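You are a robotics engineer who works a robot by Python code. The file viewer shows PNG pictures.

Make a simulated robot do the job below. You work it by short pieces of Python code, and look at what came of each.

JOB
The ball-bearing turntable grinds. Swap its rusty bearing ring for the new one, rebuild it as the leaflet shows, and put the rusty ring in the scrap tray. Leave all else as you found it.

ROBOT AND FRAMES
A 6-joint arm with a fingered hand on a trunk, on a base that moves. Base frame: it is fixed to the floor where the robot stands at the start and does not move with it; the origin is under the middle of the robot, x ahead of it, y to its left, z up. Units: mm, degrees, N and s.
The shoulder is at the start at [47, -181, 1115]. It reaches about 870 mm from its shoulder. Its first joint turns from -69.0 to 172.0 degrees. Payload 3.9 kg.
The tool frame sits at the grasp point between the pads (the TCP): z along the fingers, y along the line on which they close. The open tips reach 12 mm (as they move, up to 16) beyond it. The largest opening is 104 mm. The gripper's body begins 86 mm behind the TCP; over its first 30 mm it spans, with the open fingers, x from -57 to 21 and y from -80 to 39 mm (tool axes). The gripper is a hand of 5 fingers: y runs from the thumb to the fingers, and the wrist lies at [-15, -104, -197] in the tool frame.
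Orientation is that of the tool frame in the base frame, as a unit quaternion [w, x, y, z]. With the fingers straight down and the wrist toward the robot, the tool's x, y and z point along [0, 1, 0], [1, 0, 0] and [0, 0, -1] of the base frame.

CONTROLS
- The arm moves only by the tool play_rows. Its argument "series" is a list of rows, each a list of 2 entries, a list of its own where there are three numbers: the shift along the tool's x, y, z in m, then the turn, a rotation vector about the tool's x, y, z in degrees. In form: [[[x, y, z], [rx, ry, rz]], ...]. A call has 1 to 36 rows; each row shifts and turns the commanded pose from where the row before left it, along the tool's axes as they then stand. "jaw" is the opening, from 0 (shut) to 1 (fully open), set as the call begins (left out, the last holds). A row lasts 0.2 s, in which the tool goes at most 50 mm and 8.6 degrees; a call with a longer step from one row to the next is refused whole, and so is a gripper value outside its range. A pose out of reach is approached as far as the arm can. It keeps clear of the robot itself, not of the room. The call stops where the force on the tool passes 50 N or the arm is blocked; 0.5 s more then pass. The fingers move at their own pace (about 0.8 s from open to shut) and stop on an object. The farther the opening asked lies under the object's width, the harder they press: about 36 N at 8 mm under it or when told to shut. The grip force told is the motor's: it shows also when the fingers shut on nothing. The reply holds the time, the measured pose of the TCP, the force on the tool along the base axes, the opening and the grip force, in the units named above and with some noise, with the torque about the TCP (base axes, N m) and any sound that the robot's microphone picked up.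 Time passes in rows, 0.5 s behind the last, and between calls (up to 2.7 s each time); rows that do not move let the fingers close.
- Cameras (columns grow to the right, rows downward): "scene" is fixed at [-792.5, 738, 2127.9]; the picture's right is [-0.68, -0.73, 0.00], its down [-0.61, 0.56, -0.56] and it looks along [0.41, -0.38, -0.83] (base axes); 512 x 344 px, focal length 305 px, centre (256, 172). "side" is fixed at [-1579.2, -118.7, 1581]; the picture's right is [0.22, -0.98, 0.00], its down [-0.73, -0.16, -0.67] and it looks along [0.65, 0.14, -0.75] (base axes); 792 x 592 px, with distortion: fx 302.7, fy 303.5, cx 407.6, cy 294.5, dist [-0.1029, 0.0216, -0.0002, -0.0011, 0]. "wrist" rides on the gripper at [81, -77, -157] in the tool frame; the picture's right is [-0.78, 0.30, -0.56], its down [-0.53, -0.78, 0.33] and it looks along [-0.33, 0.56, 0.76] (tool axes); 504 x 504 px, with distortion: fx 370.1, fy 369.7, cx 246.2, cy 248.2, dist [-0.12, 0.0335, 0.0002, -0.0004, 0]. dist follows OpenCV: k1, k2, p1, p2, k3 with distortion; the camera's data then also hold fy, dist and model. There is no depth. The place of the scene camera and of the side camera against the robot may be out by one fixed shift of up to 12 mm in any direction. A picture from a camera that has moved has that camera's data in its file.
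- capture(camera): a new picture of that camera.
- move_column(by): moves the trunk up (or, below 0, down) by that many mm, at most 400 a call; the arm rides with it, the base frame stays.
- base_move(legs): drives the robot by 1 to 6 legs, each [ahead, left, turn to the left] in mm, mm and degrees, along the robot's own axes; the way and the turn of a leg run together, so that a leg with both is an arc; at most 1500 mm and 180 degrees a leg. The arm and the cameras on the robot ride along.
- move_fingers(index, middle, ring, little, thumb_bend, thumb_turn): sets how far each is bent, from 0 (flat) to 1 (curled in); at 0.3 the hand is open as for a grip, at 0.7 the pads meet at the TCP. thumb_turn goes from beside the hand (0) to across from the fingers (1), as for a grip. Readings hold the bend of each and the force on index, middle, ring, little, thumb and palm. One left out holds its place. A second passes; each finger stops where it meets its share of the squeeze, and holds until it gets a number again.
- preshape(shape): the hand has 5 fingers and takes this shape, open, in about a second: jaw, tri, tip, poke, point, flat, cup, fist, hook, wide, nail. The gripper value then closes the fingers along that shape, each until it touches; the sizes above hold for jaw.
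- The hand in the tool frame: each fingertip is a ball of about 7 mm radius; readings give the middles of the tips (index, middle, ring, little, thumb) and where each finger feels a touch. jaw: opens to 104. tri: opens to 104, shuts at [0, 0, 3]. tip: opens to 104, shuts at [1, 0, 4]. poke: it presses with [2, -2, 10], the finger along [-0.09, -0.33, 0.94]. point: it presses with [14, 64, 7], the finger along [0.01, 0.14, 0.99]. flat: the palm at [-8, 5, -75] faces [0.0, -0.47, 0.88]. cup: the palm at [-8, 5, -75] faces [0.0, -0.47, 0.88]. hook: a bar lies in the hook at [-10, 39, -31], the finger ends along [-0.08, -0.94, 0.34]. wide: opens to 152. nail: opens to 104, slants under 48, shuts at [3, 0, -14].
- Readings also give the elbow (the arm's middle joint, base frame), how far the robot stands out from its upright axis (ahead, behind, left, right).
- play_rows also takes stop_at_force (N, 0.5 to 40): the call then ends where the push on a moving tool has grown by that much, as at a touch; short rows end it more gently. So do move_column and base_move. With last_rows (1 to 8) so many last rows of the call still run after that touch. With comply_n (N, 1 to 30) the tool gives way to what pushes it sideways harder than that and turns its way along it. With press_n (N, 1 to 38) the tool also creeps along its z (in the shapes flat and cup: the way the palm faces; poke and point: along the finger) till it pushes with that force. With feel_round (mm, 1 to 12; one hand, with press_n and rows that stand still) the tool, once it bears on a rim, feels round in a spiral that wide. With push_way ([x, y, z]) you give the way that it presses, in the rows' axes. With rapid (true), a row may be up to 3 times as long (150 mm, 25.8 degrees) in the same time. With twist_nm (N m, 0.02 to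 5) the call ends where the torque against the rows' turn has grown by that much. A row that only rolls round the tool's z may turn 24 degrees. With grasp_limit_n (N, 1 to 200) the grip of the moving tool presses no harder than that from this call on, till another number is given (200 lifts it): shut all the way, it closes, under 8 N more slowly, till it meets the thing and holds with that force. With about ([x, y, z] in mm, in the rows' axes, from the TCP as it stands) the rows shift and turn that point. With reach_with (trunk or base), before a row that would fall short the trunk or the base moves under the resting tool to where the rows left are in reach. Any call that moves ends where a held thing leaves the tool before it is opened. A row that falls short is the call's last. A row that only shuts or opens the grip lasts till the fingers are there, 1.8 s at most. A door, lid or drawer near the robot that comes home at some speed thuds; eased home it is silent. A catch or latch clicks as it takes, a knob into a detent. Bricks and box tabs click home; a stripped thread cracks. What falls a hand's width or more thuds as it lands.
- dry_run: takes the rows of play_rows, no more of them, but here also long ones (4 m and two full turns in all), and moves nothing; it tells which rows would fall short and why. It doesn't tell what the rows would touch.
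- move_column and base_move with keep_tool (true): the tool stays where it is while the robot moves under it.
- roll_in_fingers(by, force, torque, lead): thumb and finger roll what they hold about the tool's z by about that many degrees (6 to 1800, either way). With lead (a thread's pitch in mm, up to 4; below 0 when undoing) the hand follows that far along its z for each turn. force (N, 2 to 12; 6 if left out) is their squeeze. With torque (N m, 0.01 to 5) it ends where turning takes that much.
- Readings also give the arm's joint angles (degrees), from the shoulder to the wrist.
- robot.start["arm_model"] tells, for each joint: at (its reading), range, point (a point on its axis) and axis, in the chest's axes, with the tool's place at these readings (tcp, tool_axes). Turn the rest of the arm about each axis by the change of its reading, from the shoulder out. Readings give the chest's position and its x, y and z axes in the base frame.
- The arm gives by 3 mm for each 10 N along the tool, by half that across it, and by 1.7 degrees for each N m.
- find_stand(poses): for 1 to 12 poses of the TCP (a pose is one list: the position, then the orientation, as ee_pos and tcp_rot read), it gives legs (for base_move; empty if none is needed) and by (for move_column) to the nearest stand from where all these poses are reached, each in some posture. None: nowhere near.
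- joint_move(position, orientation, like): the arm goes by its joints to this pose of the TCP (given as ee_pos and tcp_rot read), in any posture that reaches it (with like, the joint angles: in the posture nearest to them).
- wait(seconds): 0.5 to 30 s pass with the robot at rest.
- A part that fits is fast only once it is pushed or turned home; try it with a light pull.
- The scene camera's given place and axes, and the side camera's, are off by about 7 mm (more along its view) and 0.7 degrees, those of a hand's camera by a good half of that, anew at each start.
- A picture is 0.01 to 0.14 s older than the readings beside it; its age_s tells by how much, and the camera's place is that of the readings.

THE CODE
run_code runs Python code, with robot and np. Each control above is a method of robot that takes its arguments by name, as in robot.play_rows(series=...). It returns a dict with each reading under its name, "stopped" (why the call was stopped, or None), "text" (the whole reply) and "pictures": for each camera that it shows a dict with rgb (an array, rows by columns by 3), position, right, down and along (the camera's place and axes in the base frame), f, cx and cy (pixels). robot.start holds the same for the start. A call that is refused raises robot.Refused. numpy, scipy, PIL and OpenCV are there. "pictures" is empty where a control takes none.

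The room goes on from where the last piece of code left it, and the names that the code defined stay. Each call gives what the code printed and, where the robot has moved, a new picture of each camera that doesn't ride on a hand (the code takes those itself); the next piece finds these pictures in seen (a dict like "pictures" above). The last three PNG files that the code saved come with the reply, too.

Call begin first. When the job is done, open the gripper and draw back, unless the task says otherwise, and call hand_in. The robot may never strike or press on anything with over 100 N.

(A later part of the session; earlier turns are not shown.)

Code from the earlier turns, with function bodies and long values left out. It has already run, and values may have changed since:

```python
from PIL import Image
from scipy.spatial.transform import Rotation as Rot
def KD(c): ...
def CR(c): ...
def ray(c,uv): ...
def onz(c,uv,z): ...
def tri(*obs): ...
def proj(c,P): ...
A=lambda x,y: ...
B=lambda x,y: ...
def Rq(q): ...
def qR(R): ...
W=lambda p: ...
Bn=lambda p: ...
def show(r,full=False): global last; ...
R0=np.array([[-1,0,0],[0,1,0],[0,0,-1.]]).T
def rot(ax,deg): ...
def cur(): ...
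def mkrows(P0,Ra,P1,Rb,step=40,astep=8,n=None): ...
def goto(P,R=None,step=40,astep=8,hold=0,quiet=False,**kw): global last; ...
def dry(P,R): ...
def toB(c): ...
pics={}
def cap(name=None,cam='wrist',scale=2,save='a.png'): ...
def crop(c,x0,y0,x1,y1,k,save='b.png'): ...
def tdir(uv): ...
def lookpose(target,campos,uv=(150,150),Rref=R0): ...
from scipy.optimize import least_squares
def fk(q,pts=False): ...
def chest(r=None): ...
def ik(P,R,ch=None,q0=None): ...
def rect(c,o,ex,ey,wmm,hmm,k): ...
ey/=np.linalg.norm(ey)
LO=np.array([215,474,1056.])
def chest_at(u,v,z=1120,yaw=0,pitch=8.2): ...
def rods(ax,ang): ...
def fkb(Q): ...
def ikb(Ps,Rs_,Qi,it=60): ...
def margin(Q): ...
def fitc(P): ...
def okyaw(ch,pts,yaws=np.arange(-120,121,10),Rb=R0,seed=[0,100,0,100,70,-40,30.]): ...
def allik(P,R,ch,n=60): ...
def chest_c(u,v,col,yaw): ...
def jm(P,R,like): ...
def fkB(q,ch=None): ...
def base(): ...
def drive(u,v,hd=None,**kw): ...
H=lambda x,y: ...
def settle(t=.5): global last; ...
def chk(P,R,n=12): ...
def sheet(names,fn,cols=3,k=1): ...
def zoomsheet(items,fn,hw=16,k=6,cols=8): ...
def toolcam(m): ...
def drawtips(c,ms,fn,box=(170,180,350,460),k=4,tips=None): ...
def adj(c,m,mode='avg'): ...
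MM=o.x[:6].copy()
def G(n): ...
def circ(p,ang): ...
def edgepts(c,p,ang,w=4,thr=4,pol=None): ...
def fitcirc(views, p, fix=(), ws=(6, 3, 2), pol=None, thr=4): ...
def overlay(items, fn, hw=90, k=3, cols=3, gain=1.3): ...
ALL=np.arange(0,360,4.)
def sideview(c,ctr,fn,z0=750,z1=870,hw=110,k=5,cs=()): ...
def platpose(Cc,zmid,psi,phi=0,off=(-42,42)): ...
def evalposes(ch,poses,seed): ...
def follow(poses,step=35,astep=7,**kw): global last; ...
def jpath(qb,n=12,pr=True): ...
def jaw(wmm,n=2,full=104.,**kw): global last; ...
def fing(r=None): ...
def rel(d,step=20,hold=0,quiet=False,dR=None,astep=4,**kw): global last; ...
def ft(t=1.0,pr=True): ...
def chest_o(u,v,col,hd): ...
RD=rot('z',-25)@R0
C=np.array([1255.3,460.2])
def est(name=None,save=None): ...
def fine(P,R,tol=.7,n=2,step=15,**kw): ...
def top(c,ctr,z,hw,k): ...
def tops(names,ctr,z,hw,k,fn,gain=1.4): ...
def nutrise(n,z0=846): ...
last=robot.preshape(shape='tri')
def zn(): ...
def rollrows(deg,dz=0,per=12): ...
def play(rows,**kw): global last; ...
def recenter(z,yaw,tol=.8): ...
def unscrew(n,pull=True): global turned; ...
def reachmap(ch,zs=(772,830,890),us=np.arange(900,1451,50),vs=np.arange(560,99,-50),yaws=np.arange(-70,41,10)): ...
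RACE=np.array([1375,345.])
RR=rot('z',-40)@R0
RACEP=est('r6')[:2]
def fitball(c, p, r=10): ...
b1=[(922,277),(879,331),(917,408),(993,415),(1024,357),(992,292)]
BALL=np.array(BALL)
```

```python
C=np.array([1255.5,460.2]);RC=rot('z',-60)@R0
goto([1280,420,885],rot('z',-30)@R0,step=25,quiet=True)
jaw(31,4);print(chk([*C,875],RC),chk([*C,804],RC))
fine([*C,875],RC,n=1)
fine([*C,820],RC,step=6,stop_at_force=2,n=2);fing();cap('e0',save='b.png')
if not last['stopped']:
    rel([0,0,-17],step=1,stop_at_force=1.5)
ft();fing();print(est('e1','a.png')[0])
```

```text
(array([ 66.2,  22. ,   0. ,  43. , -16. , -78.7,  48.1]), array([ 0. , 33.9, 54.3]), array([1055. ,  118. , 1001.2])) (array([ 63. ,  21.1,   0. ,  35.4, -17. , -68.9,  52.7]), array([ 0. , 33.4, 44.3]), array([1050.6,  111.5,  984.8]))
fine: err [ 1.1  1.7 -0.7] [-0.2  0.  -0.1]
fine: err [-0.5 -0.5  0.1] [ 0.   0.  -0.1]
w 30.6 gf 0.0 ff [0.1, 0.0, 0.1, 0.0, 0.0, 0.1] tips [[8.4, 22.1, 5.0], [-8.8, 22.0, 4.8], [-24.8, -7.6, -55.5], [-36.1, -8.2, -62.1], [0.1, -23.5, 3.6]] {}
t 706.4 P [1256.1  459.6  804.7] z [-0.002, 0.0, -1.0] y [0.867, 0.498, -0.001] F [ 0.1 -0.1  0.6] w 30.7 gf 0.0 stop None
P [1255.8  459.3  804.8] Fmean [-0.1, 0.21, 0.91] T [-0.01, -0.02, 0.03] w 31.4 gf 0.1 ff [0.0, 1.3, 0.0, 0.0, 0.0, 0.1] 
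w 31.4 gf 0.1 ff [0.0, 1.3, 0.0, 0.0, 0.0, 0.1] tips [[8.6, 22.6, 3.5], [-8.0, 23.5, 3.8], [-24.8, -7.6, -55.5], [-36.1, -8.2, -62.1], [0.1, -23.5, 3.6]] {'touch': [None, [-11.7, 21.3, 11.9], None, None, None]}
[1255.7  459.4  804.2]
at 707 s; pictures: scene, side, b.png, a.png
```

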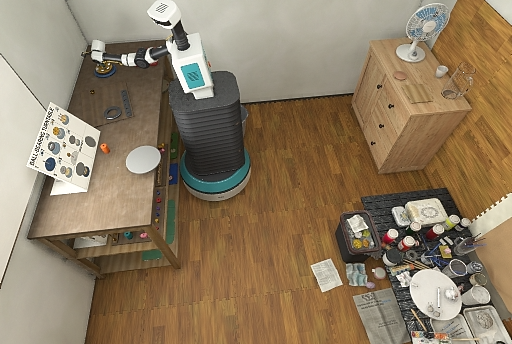

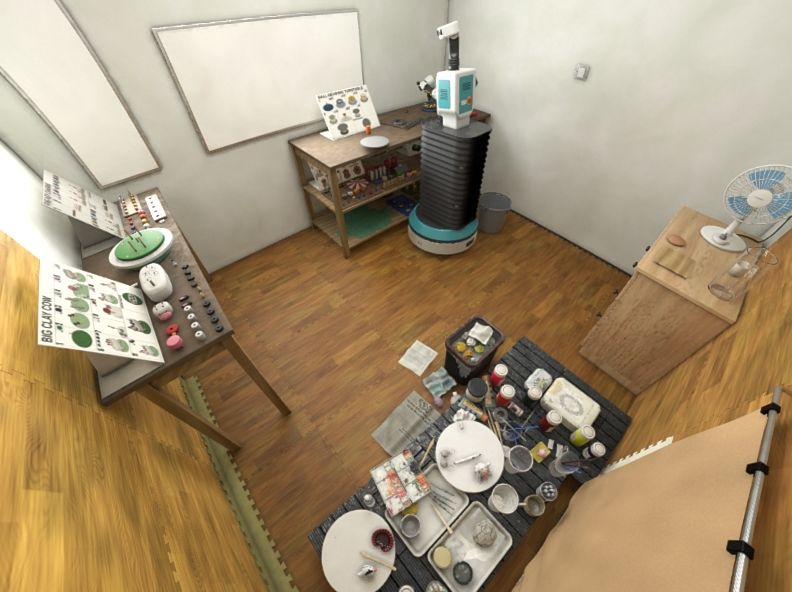

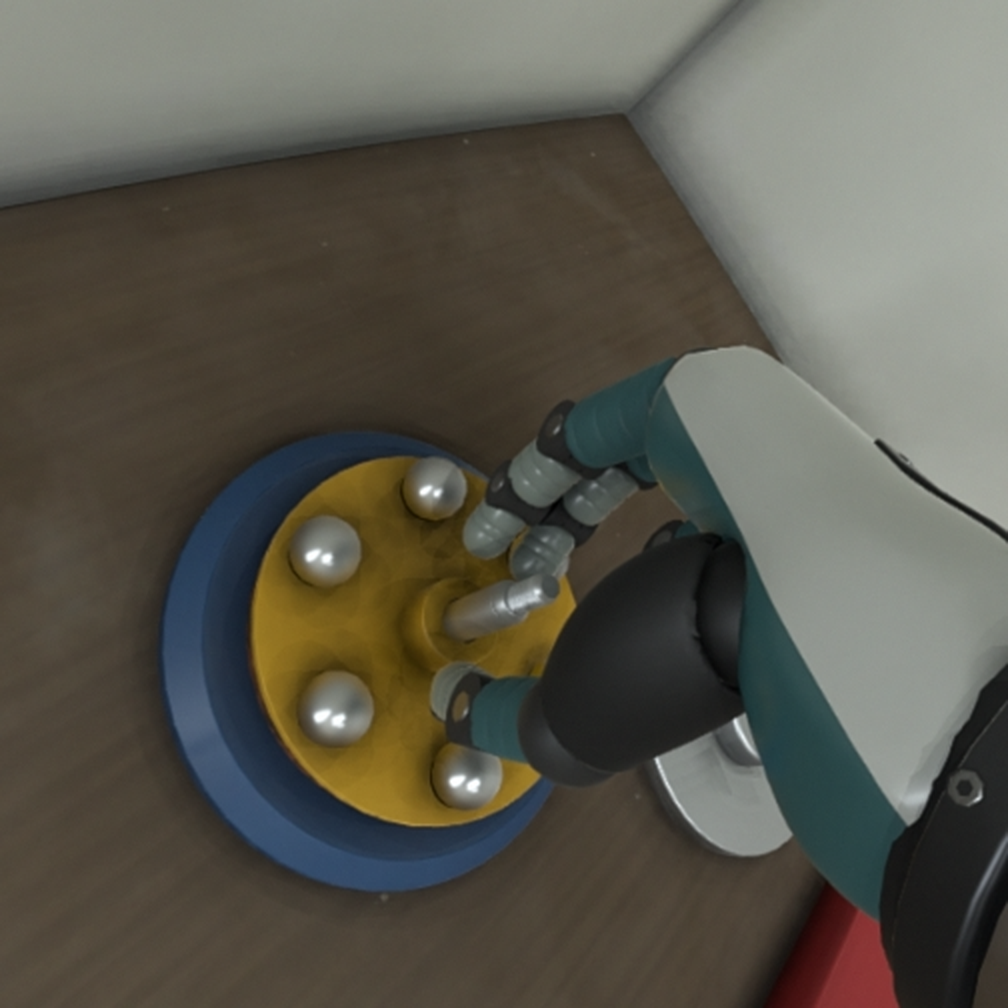

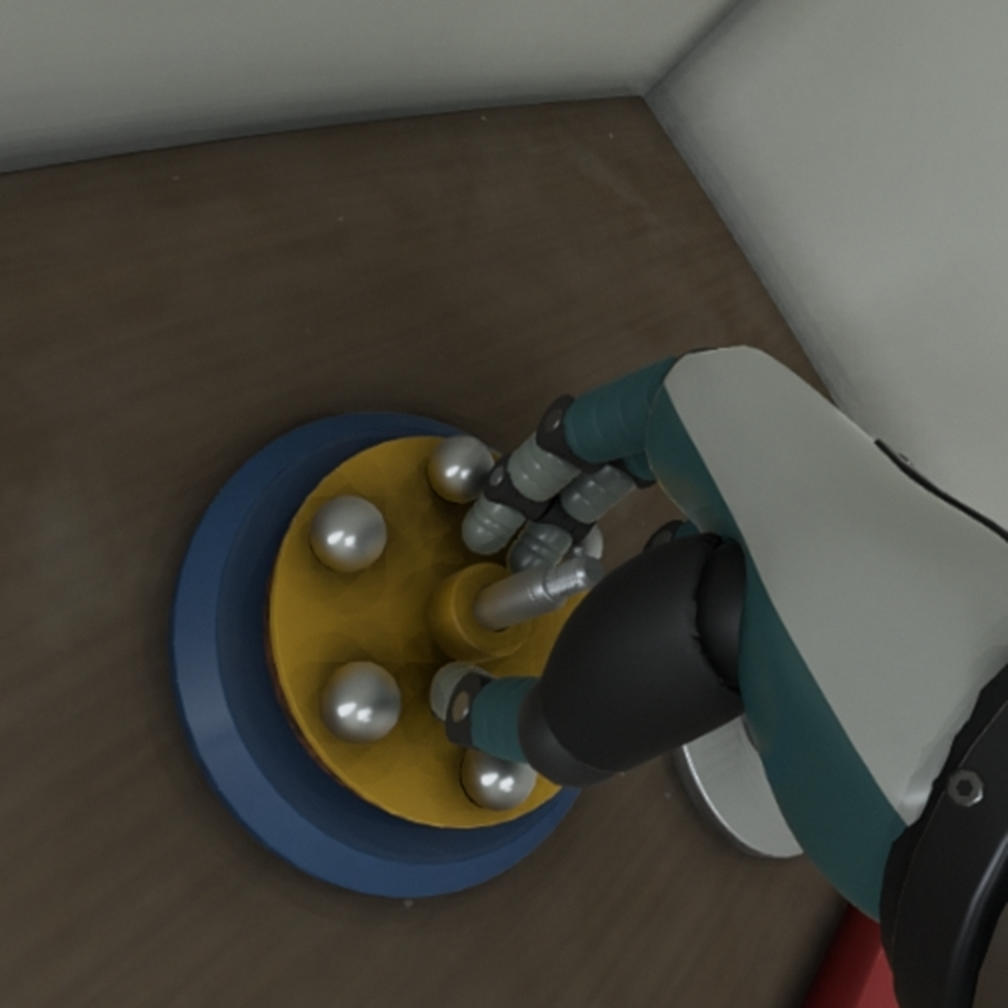

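```python
jaw(0,6,grasp_limit_n=14);ft(1.5);fing();cap('e2',save=None)
rel([0,0,2],step=1,quiet=True);ft(1.5)
rel([0,0,2],step=1,quiet=True);ft(2);fing();cap('e3',save=None)
Image.fromarray(np.hstack([np.array(Image.fromarray(pics[n]['rgb'][200:450,80:320]).resize((720,750),Image.LANCZOS)) for n in('e2','e3')])).save('a.png')
```

```text
P [1255.9  459.4  804.8] Fmean [0.56, 0.47, 2.96] T [0.095, -0.08, 0.01] w 15.4 gf 14.2 ff [12.6, 7.1, 0.1, 0.1, 13.0, 0.0] 
w 15.4 gf 14.2 ff [12.6, 7.1, 0.1, 0.1, 13.0, 0.0] tips [[8.7, 14.5, 4.1], [-8.5, 13.9, 4.1], [-25.4, -5.1, -64.6], [-37.4, -5.3, -69.3], [-0.2, -17.2, 2.8]] {'touch': [[8.7, 11.7, 7.5], [-4.6, 10.1, 5.7], None, None, [1.5, -13.1, 3.0]]}
P [1255.   459.9  805.9] Fmean [1.17, 1.02, -0.97] T [-0.004, -0.028, 0.01] w 15.4 gf 13.8 ff [7.7, 6.2, 0.0, 0.1, 12.1, 0.0] 
P [1254.7  460.5  806.4] Fmean [0.92, 0.48, -2.77] T [-0.018, 0.024, 0.0] w 15.4 gf 14.4 ff [8.1, 4.8, 0.1, 0.0, 12.3, 0.0] 
w 15.4 gf 14.4 ff [8.1, 4.8, 0.1, 0.0, 12.3, 0.0] tips [[8.8, 14.9, 3.5], [-8.5, 14.0, 3.8], [-25.4, -5.1, -64.6], [-37.4, -5.3, -69.3], [1.8, -16.6, 2.5]] {'touch': [[7.9, 12.1, 4.2], [-5.5, 10.3, 4.7], None, None, [1.8, -13.2, 3.3]]}
at 717 s; pictures: scene, side, a.png
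```

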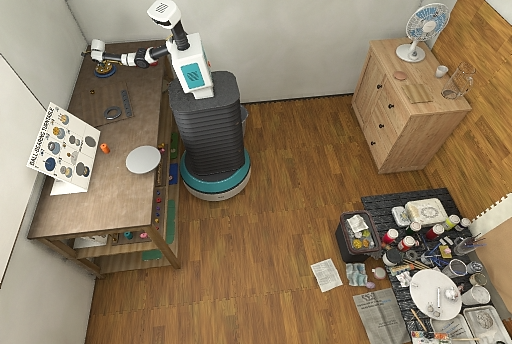

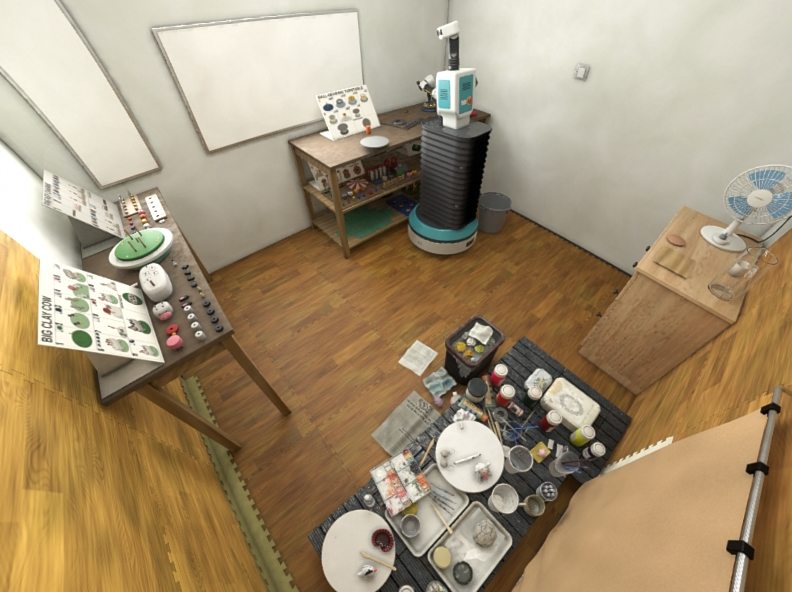

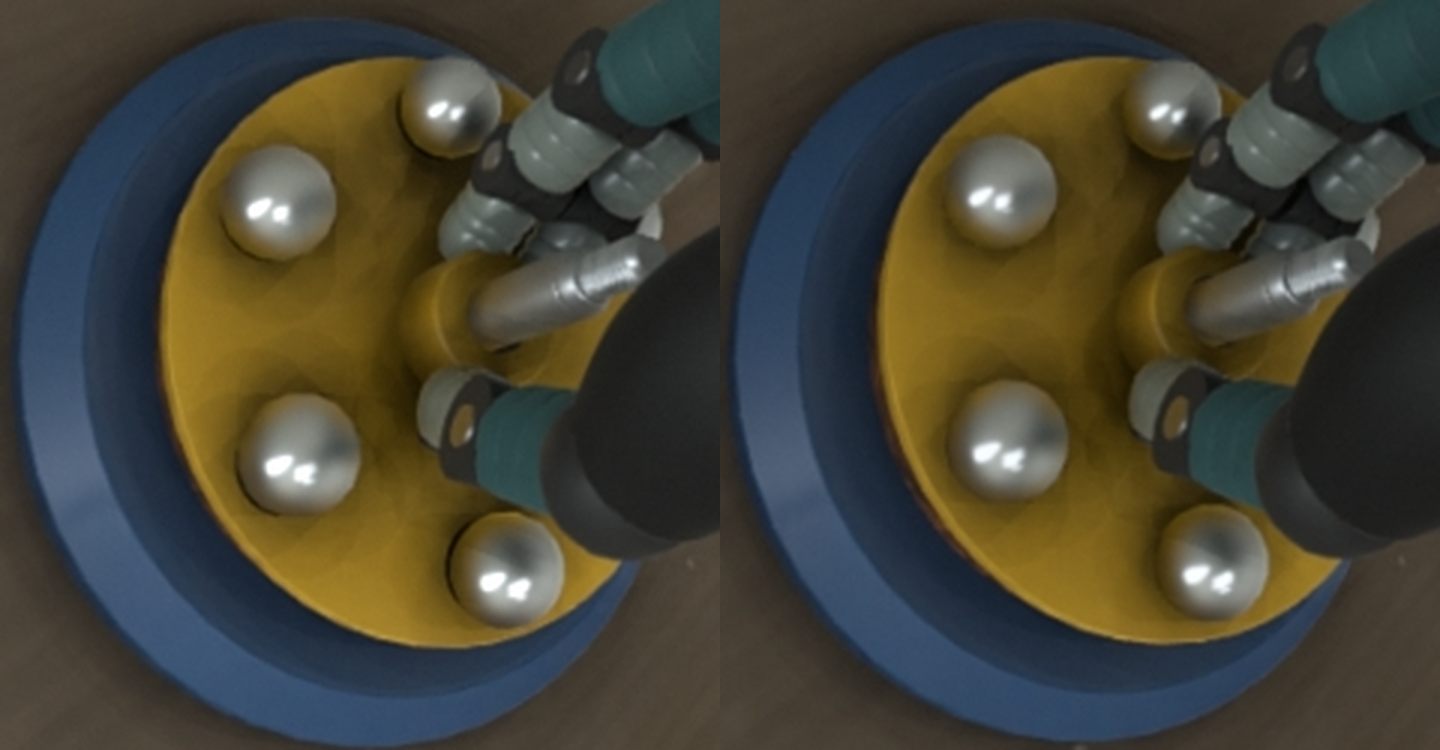

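```python
rel([0,0,4],step=1,quiet=True);ft(1);cap('e4',save=None)
ft(8);fing();cap('e5',save=None)
Image.fromarray(np.hstack([np.array(Image.fromarray(pics[n]['rgb'][200:450,80:320]).resize((720,750),Image.LANCZOS)) for n in('e4','e5')])).save('a.png')
def inhand(n,p,ang,ws=(4,2),pol=None,free=(0,1,2,3,4)):
    # circle of known radius in the tool frame: x,y,z and two tilts
    c=toolcam(MM);c['rgb']=pics[n]['rgb'];x=np.array(p[:5],float);r=p[5];free=list(free)
    def cam(x):
        Rm=Rot.from_rotvec(np.radians([x[3],x[4],0])).as_matrix();cc=dict(c);cc['position']=Rm.T@(c['position']-x[:3])
        for k in('right','down','along'): cc[k]=Rm.T@c[k]
        return cc
    for w in ws:
        e=edgepts(cam(x),np.array([0,0,0,r]),np.radians(ang),w,4,pol)
        def f(y):
            q=x.copy();q[free]=y;return ((proj(cam(q),circ([0,0,0,r],e[:,0]))-e[:,1:3])*e[:,3:5]).sum(1)
        o=least_squares(f,x[free],loss='cauchy',f_scale=.4);x[free]=o.x
    return x,round(float(np.median(np.abs(o.fun))),2),len(e),cam(x)
for n in('e1','e3','e4','e5'): print(n,inhand(n,[0,0,12,0,0,55.5],np.arange(-85,75,2.),pol=(-1,-.5,1))[:3])
```

```text
P [1255.3  458.6  810.7] Fmean [0.72, 1.12, -2.6] T [0.04, -0.021, 0.02] w 15.0 gf 14.5 ff [7.4, 6.0, 0.0, 0.0, 11.8, 0.0] 
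P [1255.3  458.6  810.7] Fmean [0.61, 0.75, -2.55] T [0.038, 0.015, 0.0] w 15.1 gf 14.1 ff [7.6, 5.4, 0.0, 0.1, 11.5, 0.0] 
w 15.1 gf 14.1 ff [7.6, 5.4, 0.0, 0.1, 11.5, 0.0] tips [[8.8, 14.9, 3.5], [-8.5, 14.0, 3.8], [-25.4, -5.1, -64.6], [-37.4, -5.3, -69.3], [0.0, -17.4, 3.4]] {'touch': [[8.8, 12.4, 4.0], [-5.4, 10.6, 3.7], None, None, [1.7, -13.3, 3.0]]}
e1 (array([ 0.5,  1. , 10.8, -0.8, -2.8]), 0.06, 77)
e3 (array([ 1.2,  0.8, 12.7, -0. , -2.1]), 0.09, 78)
e4 (array([ 1. ,  0.6, 11.7,  0.3, -1.4]), 0.09, 79)
e5 (array([ 1. ,  0.8, 12.4,  0.1, -1.1]), 0.1, 77)
at 727 s; pictures: scene, side, a.png
```

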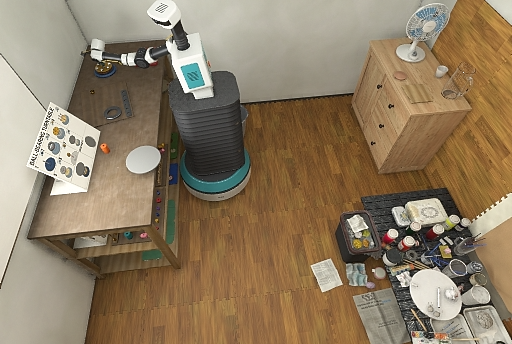

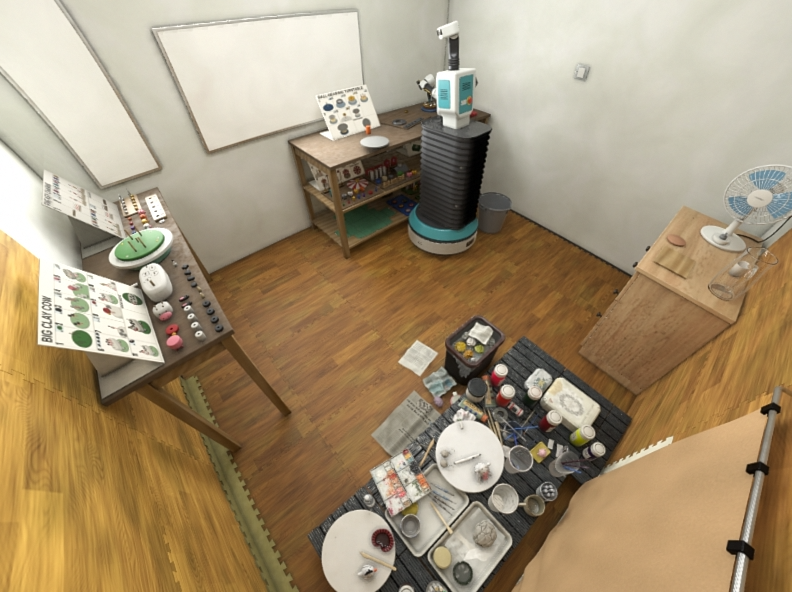

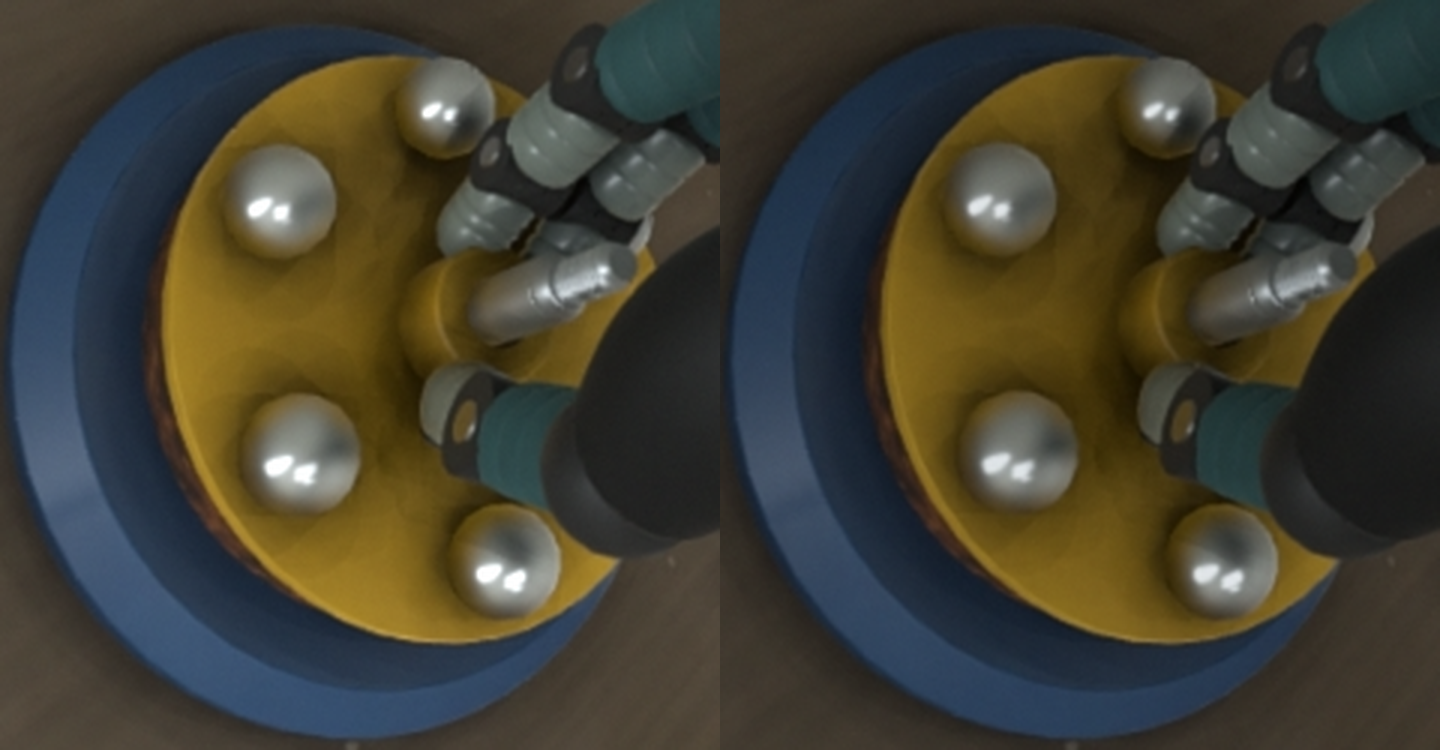

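```python
rel([.5,.6,0],quiet=True)
for i in range(3):
    rel([0,0,22],step=2,stop_at_force=3,quiet=True);F=ft(.5)
    if last['stopped']: break
cap('e6',save='b.png')
CAGE=np.array([990,410.])
print(chk([*CAGE,878],RC),chk([*CAGE,786],RC))
```

```text
P [1255.8  459.5  832.5] Fmean [-0.23, -0.01, -2.81] T [0.024, 0.018, -0.03] w 15.7 gf 13.7 ff [8.1, 4.8, 0.0, 0.0, 12.9, 0.0] 
P [1255.8  458.5  854.7] Fmean [0.2, -0.38, -2.01] T [0.006, -0.008, 0.03] w 15.7 gf 14.6 ff [8.2, 5.1, 0.0, 0.1, 12.7, 0.0] 
P [1256.5  458.9  876.1] Fmean [0.31, 0.04, -1.91] T [0.014, -0.002, 0.03] w 15.8 gf 13.1 ff [8.4, 6.0, 0.1, 0.0, 13.0, 0.0] 
(array([  52.1,   -7.1,    0. ,   74.5,  -40.2, -101.1,   54.8]), array([ 0. , 13.9, 65.1]), array([892.3,  79.9, 920.9])) (array([ 45. ,  -6.7,   0. ,  68.9, -39.3, -90.7,  62.2]), array([ 0. , 16.3, 64.8]), array([897.1,  52.2, 890.8]))
at 737 s; pictures: scene, side, b.png
```

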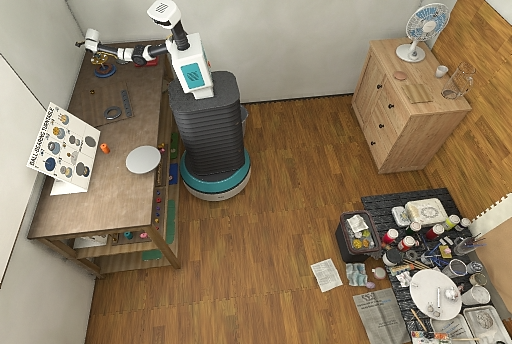

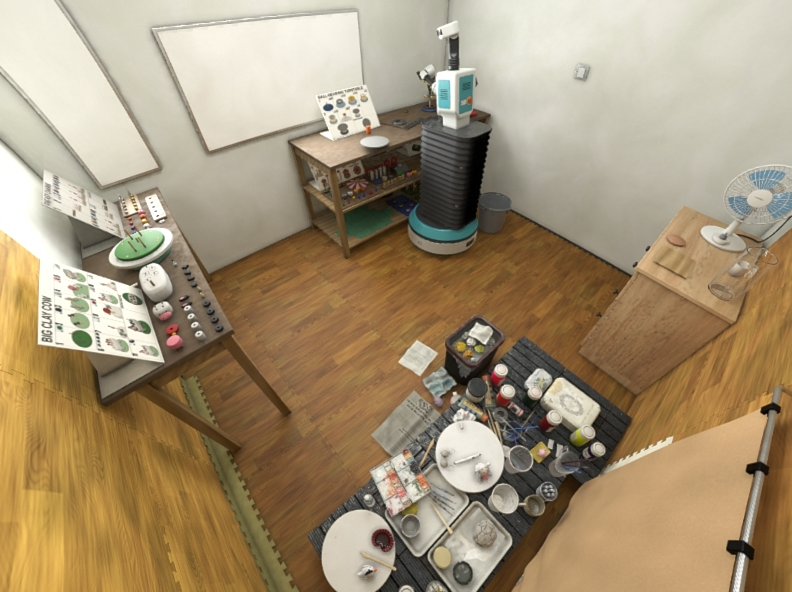

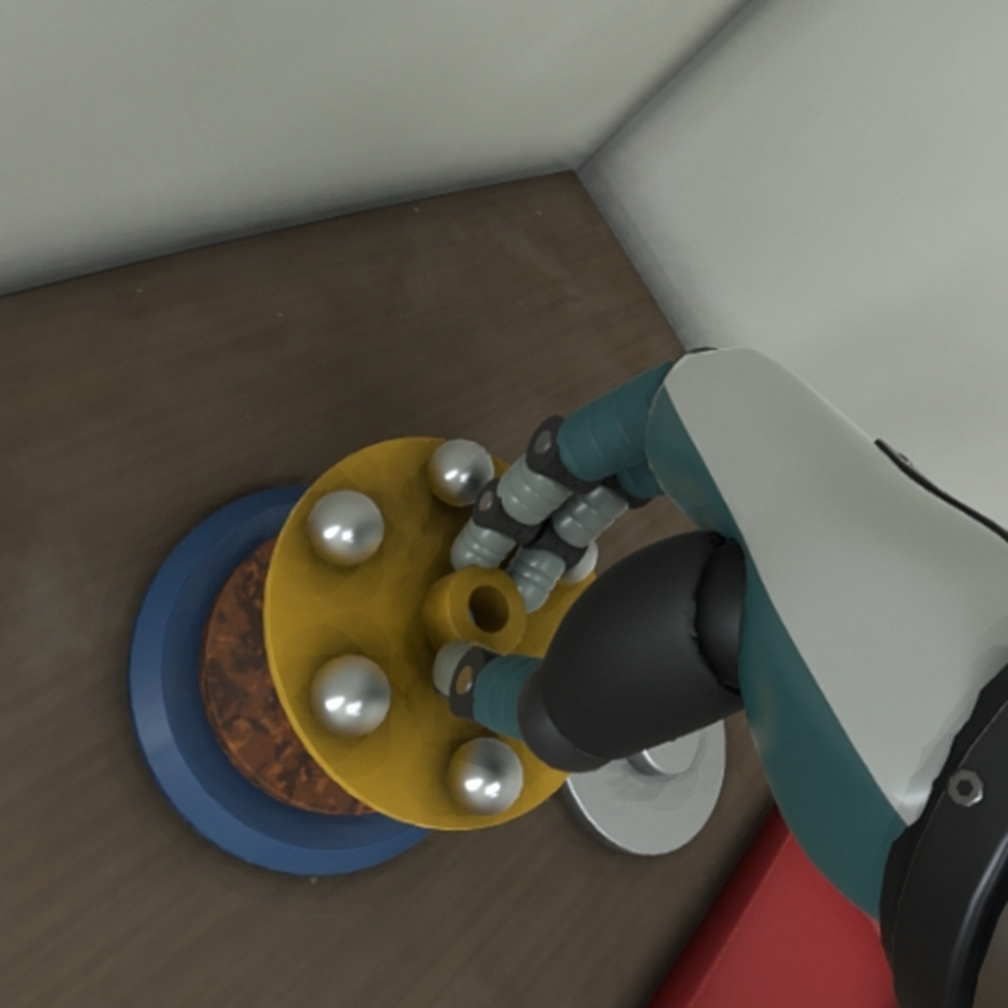

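```python
RC2=rot('z',-45)@R0
follow([([1215,450,877],RC),([1110,430,860],rot('z',-52)@R0),([*CAGE,820],RC2)],step=10,astep=2)
ft();cap('e7',save=None);print(inhand('e7',[1,1,12,0,0,55.5],np.arange(-85,75,2.),pol=(-1,-.5,1))[:3])
goto([*CAGE,797],RC2,step=5,stop_at_force=2.5)
if not last['stopped']: rel([0,0,-15],step=.7,stop_at_force=2.5)
ft();fing();CAGEP=est('e8','a.png')[:2];print(CAGEP[0])
```

```text
t 744.2 P [989.9 411.6 818.9] z [-0.002, 0.004, -1.0] y [0.707, 0.707, 0.002] F [-0.2  0.3 -2.1] w 15.8 gf 14.6 stop None
P [989.5 411.7 819.2] Fmean [0.27, -0.12, -2.46] T [-0.013, -0.034, 0.01] w 15.7 gf 13.6 ff [8.9, 5.2, 0.0, 0.1, 13.3, 0.1] 
(array([ 1.1,  0.4, 10.3,  0.3, -4. ]), 0.08, 80)
t 746.6 P [989.9 410.  797.5] z [0.0, 0.004, -1.0] y [0.706, 0.708, 0.003] F [ 0.4 -0.1 -2.3] w 15.7 gf 14.0 stop None
t 751.7 P [989.6 409.9 785.5] z [0.0, 0.006, -1.0] y [0.706, 0.708, 0.005] F [-0.3  0.3 -0.8] w 16.4 gf 14.0 stop stopped in row 22: the force on the tool changed by as much as was asked; the commanded pose now lies on the row's line, as far along as the tool got
P [989.8 409.8 785.6] Fmean [0.01, -0.04, -0.85] T [0.059, -0.031, 0.01] w 16.4 gf 14.0 ff [9.1, 6.1, 0.0, 0.0, 13.5, 0.1] 
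w 16.4 gf 14.0 ff [9.1, 6.1, 0.0, 0.0, 13.5, 0.1] tips [[7.3, 14.9, 3.5], [-9.4, 13.4, 3.3], [-25.4, -5.1, -64.6], [-37.4, -5.3, -69.3], [-1.1, -17.2, 3.0]] {'touch': [[7.3, 10.9, 3.6], [-7.7, 10.5, 4.8], None, None, [-0.4, -12.9, 3.1]]}
[989.6 410.1 785.5]
at 753 s; pictures: scene, side, a.png
```

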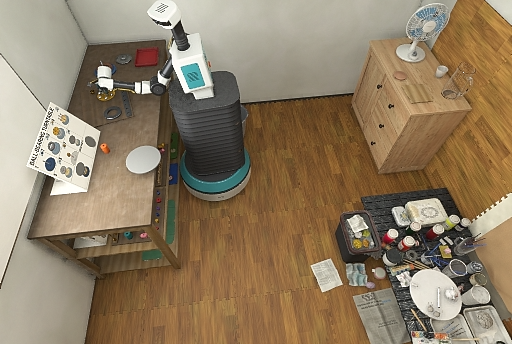

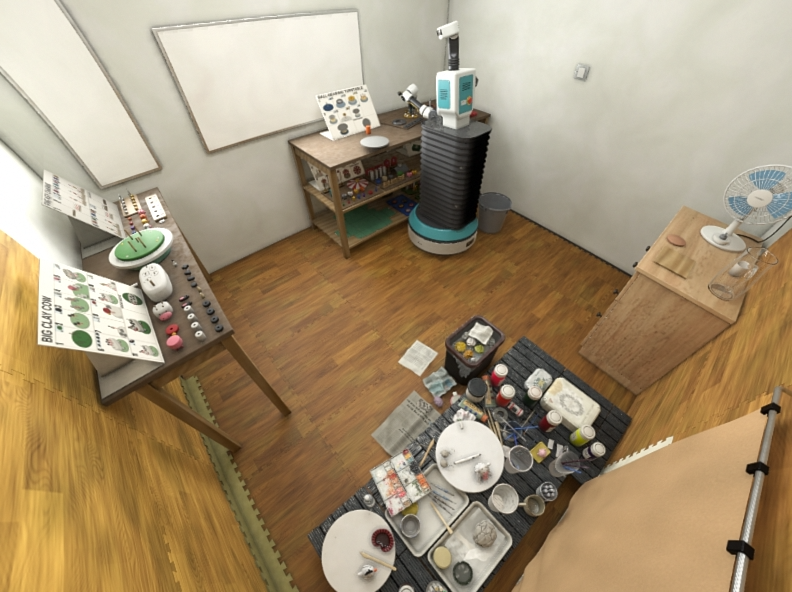

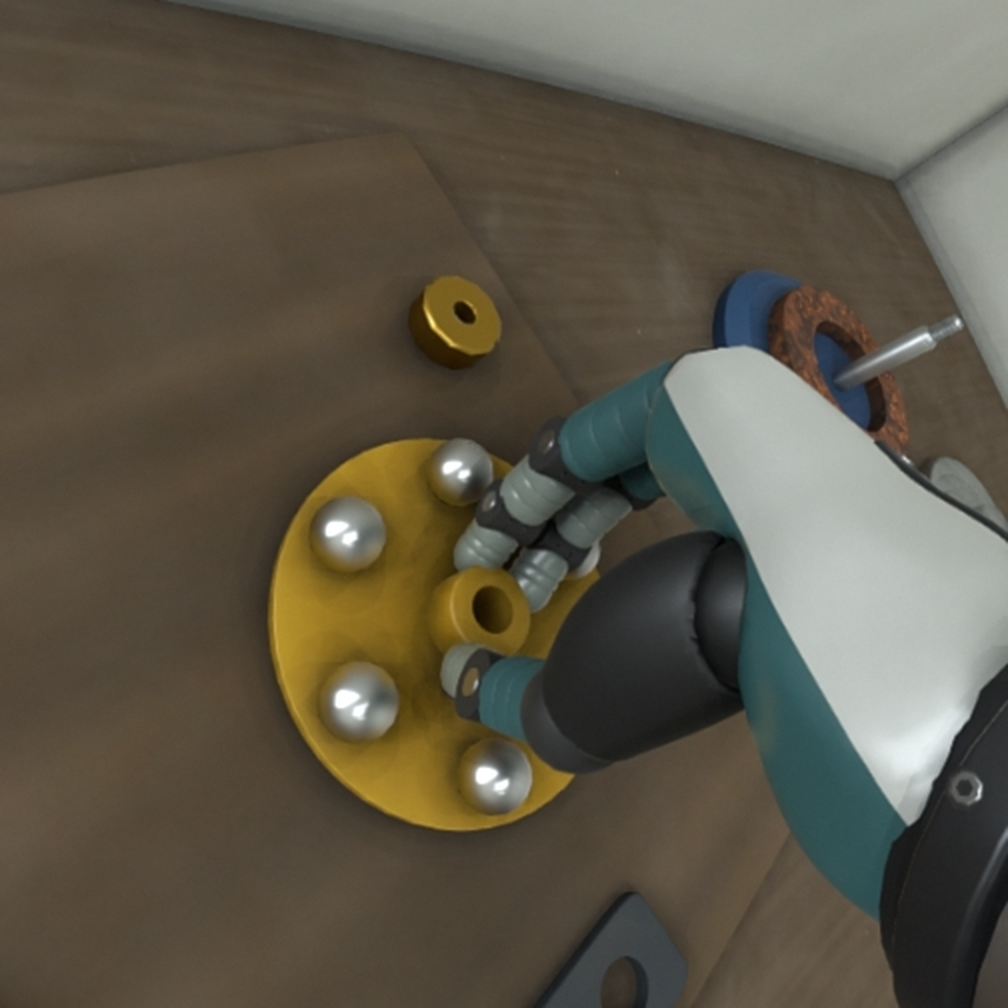

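```python
rel([0,0,-.6],quiet=True);jaw(0,2,grasp_limit_n=4);jaw(30,5);ft(.5)
rel([0,0,25],step=3,stop_at_force=2);rel([0,0,60],step=15,quiet=True)
jaw(104,3,grasp_limit_n=200)
for nm,P,R in [('f0',[1010,350,880],rot('z',-25)@R0),('f1',[930,370,890],rot('z',30)@R0),('f2',[1260,400,880],rot('z',-25)@R0),('f3',[1270,410,875],rot('z',-60)@R0)]:
    q,w_,el=chk(P,R);print(nm,q,w_,el)
    if w_[0]<1 and w_[1]>2:
        goto(P,R,step=30,astep=6,quiet=True);settle(.8);cap(nm,save=None)
sheet([n for n in('f0','f1','f2','f3') if n in pics],'a.png',cols=2,k=1.3)
```

```text
P [990.4 410.4 785.5] Fmean [-0.44, -0.28, 0.71] T [-0.01, -0.02, -0.01] w 29.5 gf 0.0 ff [0.0, 0.2, 0.0, 0.1, 0.2, 0.0] 
t 758.7 P [989.8 409.3 810.7] z [0.006, 0.004, -1.0] y [0.709, 0.705, 0.007] F [-0.9  0.7 -0.6] w 28.9 gf 0.0 stop None
f0 [  38.6    0.9    0.   104.8  -17.  -102.7   21.1] [ 0.  12.3 90.1] [941.2  27.4 865.3]
f1 [  43.8    4.2    0.   103.    19.6 -104.6  -15.4] [ 0.  10.4 83.1] [959.7  50.9 885.2]
f2 [ 45.1  37.4   0.   78.1  19.9 -83.5  19.3] [ 0.  11.9 75.5] [1138.6   31.2  943.5]
f3 [ 53.8  27.3   0.   64.2  -8.6 -88.6  47. ] [ 0.  26.4 76.7] [1087.    77.   952.4]
at 773 s; pictures: scene, side, a.png
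```

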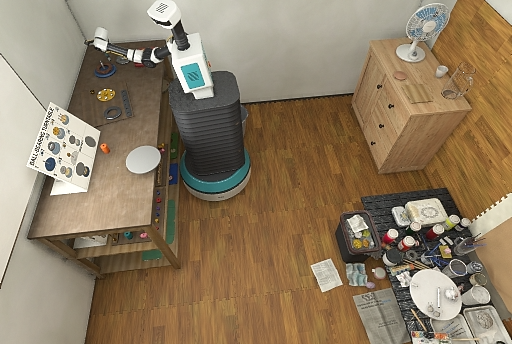

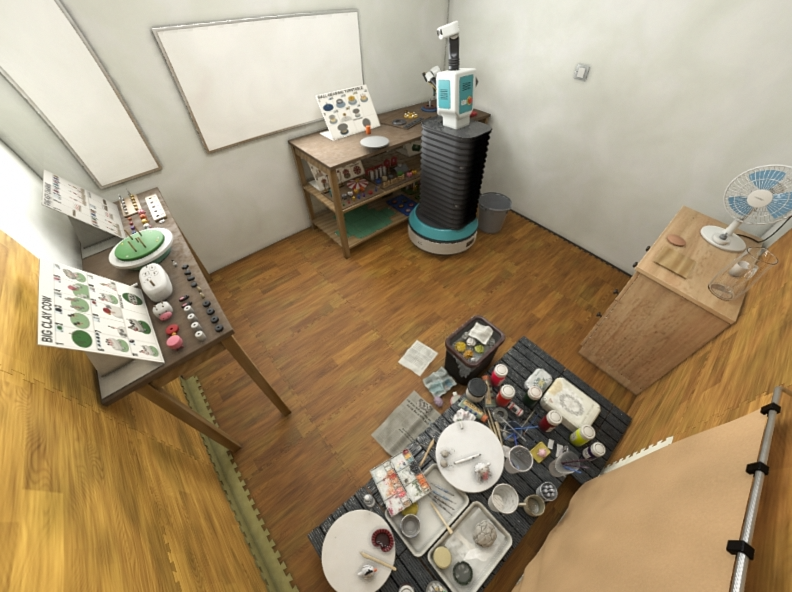

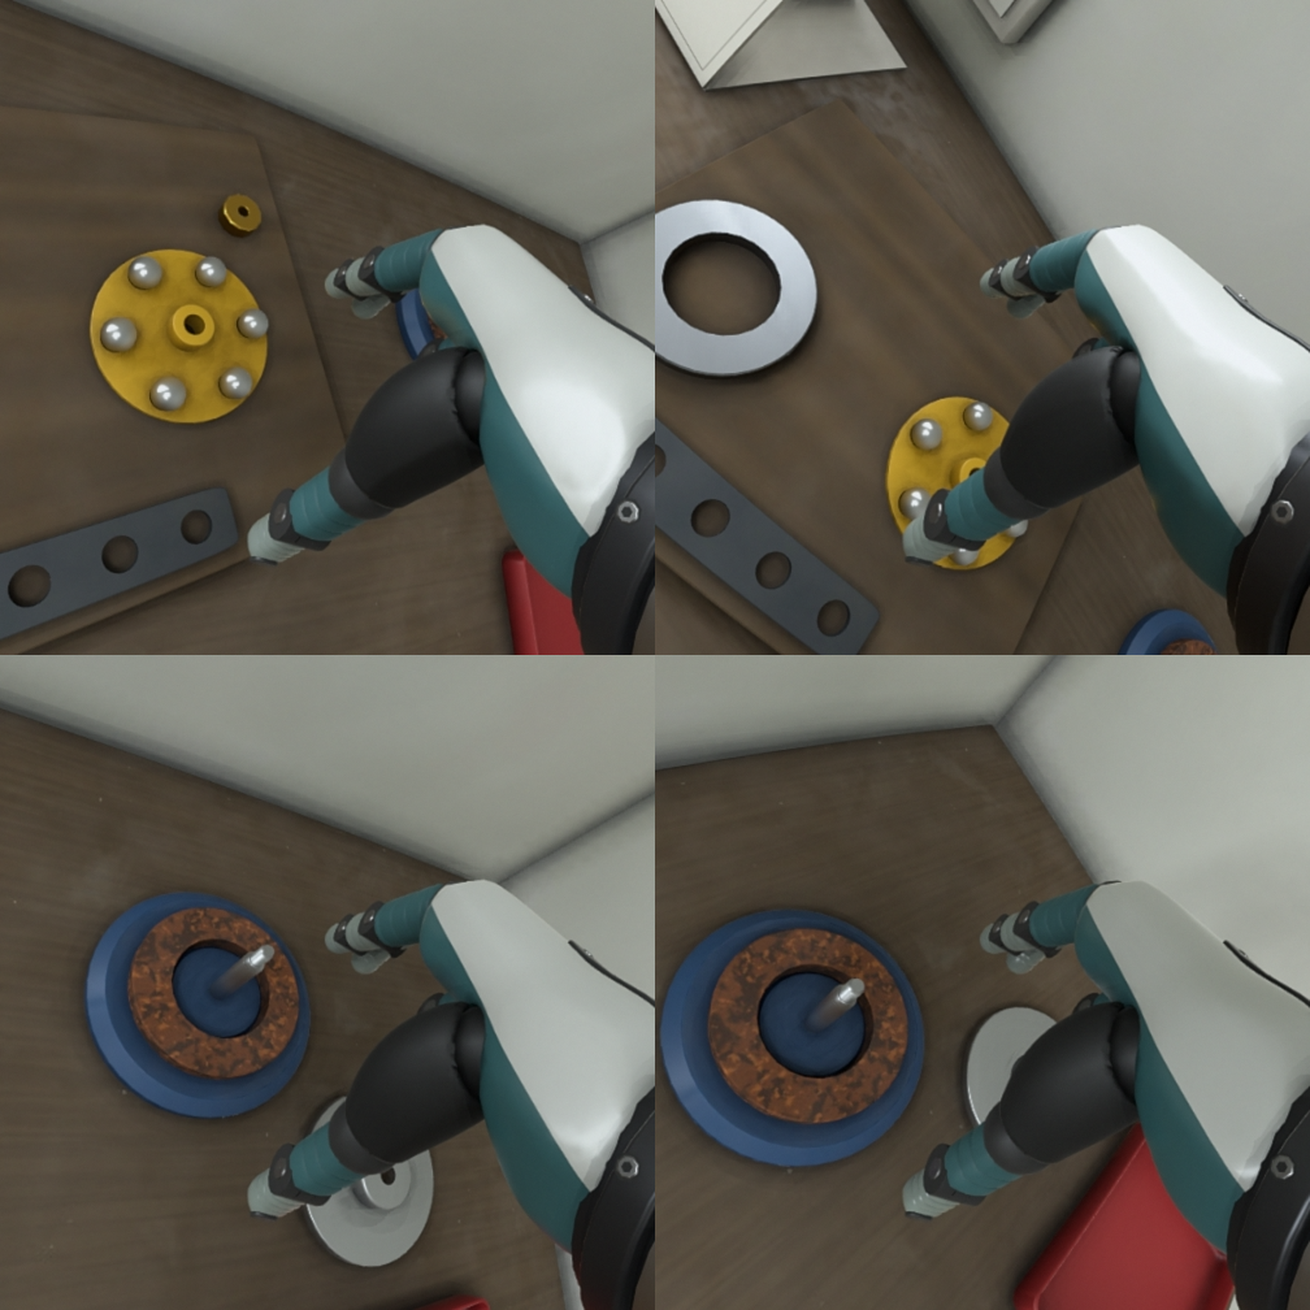

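```python
def azim(c,p): return np.degrees(np.arctan2(p[1]-c['position'][1],p[0]-c['position'][0]))
v=[G('f2'),G('f3')]
print('rusty out',fitcirc([(c,azim(c,C)+np.arange(-90,90,3.)) for c in v],[*C,788,53],pol=(-1,0,1)))
print('rusty in',fitcirc([(c,azim(c,C)+np.arange(100,260,3.)) for c in v],[*C,788,31],pol=(1,0,-1)))
p0=onz(G('f1'),((722-655)/1.3,284/1.3),780);print(p0)
v=[G('f1'),G('k2'),G('ov3')]
NEW,e,n=fitcirc([(c,azim(c,p0)+np.arange(-90,90,3.)) for c in v],[p0[0],p0[1],780,53],ws=(8,4,2));print('new out',NEW,e,n)
print('new in',fitcirc([(c,ALL) for c in v],[*NEW[:3],31]))
cg,e,n=fitcirc([(G('f0'),ALL)],[990,410,774,55.5],fix=(2,),pol=(-1,-.5,1));print('cage',cg,e)
goto([1250,440,900],RD,step=25,quiet=True)
last=robot.preshape(shape='wide');fing()
for w_ in(130,118,106,98): jaw(w_,3,full=152);fing()
jaw(126,3,full=152)
```

```text
rusty out (array([1255.9,  459.9,  787.7,   53.6]), 0.28, 120)
rusty in (array([1256.4,  460.2,  787.3,   30.3]), 0.45, 104)
[809.9 340.7 780. ]
new out [809.  342.1 776.8  54.2] 0.42 168
new in (array([808.8, 342.4, 778.9,  31.5]), 0.32, 245)
cage [989.  410.4 774.   55.4] 0.16
w 150.6 gf 0.0 ff [0.0, 0.0, 0.0, 0.0, 0.0, 0.0] tips [[6.1, 82.3, -14.7], [-10.9, 81.5, -11.5], [-28.3, 79.4, -13.5], [-46.3, 68.7, -27.9], [0.3, -83.1, -13.5]] {}
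w 130.3 gf 0.1 ff [0.1, 0.0, 0.1, 0.0, 0.0, 0.0] tips [[6.3, 71.0, -5.3], [-10.9, 71.9, -3.6], [-27.0, 73.0, -8.2], [-42.9, 68.4, -27.8], [0.3, -73.0, -5.8]] {}
w 116.5 gf 0.0 ff [0.0, 0.0, 0.1, 0.1, 0.0, 0.0] tips [[5.8, 65.1, -1.4], [-11.2, 66.1, -0.7], [-26.8, 66.5, -3.4], [-42.5, 64.5, -24.6], [-0.5, -65.4, -2.0]] {}
w 106.8 gf 0.1 ff [0.0, 0.0, 0.0, 0.0, 0.1, 0.0] tips [[6.4, 59.8, 2.5], [-10.7, 60.0, 3.0], [-26.2, 61.4, -0.5], [-42.7, 57.7, -19.0], [0.1, -61.3, 0.9]] {}
w 96.5 gf 0.0 ff [0.0, 0.1, 0.1, 0.0, 0.0, 0.0] tips [[5.5, 55.9, 4.1], [-11.2, 56.5, 4.2], [-26.9, 56.8, 0.9], [-42.1, 52.4, -16.8], [-0.3, -57.0, 3.0]] {}
at 787 s; pictures: scene, side
```

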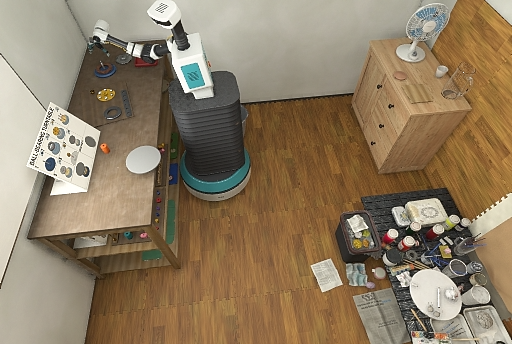

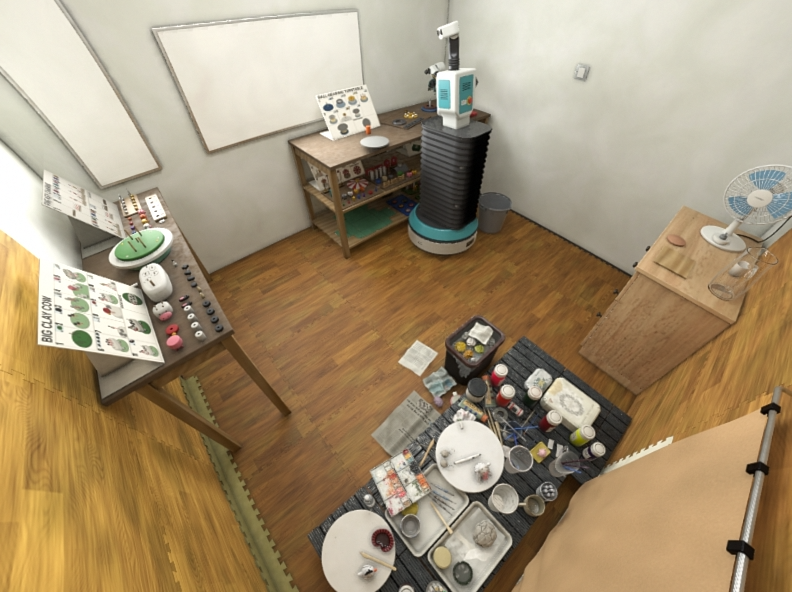

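```python
RW=rot('z',-25)@rot('x',0.6)@R0
print('thumb lower by',(RW@np.array([0,60,0]))[2]*2)
def ringpose(Cc,z,R,xo=-3): return np.array([Cc[0],Cc[1],z])-R@np.array([xo,0,0])
jaw(116,3,full=152)
fine(ringpose(C,865,RW),RW,n=1)
fine(ringpose(C,800,RW),RW,step=6,stop_at_force=2)
if not last['stopped']: fine(ringpose(C,788.5,RW),RW,step=2,stop_at_force=2,n=1)
ft();fing();cap('h0',save='b.png')
jaw(0,6,full=152,grasp_limit_n=8);ft();fing();cap('h1')
```

```text
thumb lower by 1.256614093949495
fine: err [-0.2 -0.  -1.5] [0.1 0.5 0.1]
fine: err [ 0.3 -0.2  0.1] [-0.1  0.1 -0. ]
fine: err [-0.1 -0.1  0.3] [ 0.3 -0.4  0.1]
P [1253.3  461.2  788.9] Fmean [-0.16, 0.29, -0.13] T [-0.024, -0.018, -0.02] w 113.6 gf 0.0 ff [0.1, 0.1, 0.0, 0.0, 0.0, 0.0] 
w 113.6 gf 0.0 ff [0.1, 0.1, 0.0, 0.0, 0.0, 0.0] tips [[6.1, 60.9, 1.6], [-11.1, 65.2, 1.6], [-27.0, 65.1, -3.3], [-42.8, 63.3, -22.9], [-0.1, -64.6, -2.1]] {}
P [1251.1  460.5  790.8] Fmean [-0.25, 0.38, 2.18] T [-0.014, 0.002, -0.02] w 104.5 gf 7.6 ff [4.0, 2.1, 1.0, 0.0, 7.1, 0.0] 
w 104.5 gf 7.6 ff [4.0, 2.1, 1.0, 0.0, 7.1, 0.0] tips [[5.5, 57.9, 2.1], [-11.7, 58.5, 3.5], [-26.8, 52.6, 0.7], [-41.7, 50.6, -15.6], [0.0, -59.1, 2.0]] {'touch': [[4.9, 53.0, 2.7], [-9.9, 52.4, 4.2], [-24.8, 48.4, 2.8], None, [0.2, -53.3, 0.6]]}
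at 805 s; pictures: scene, side, b.png, a.png
```

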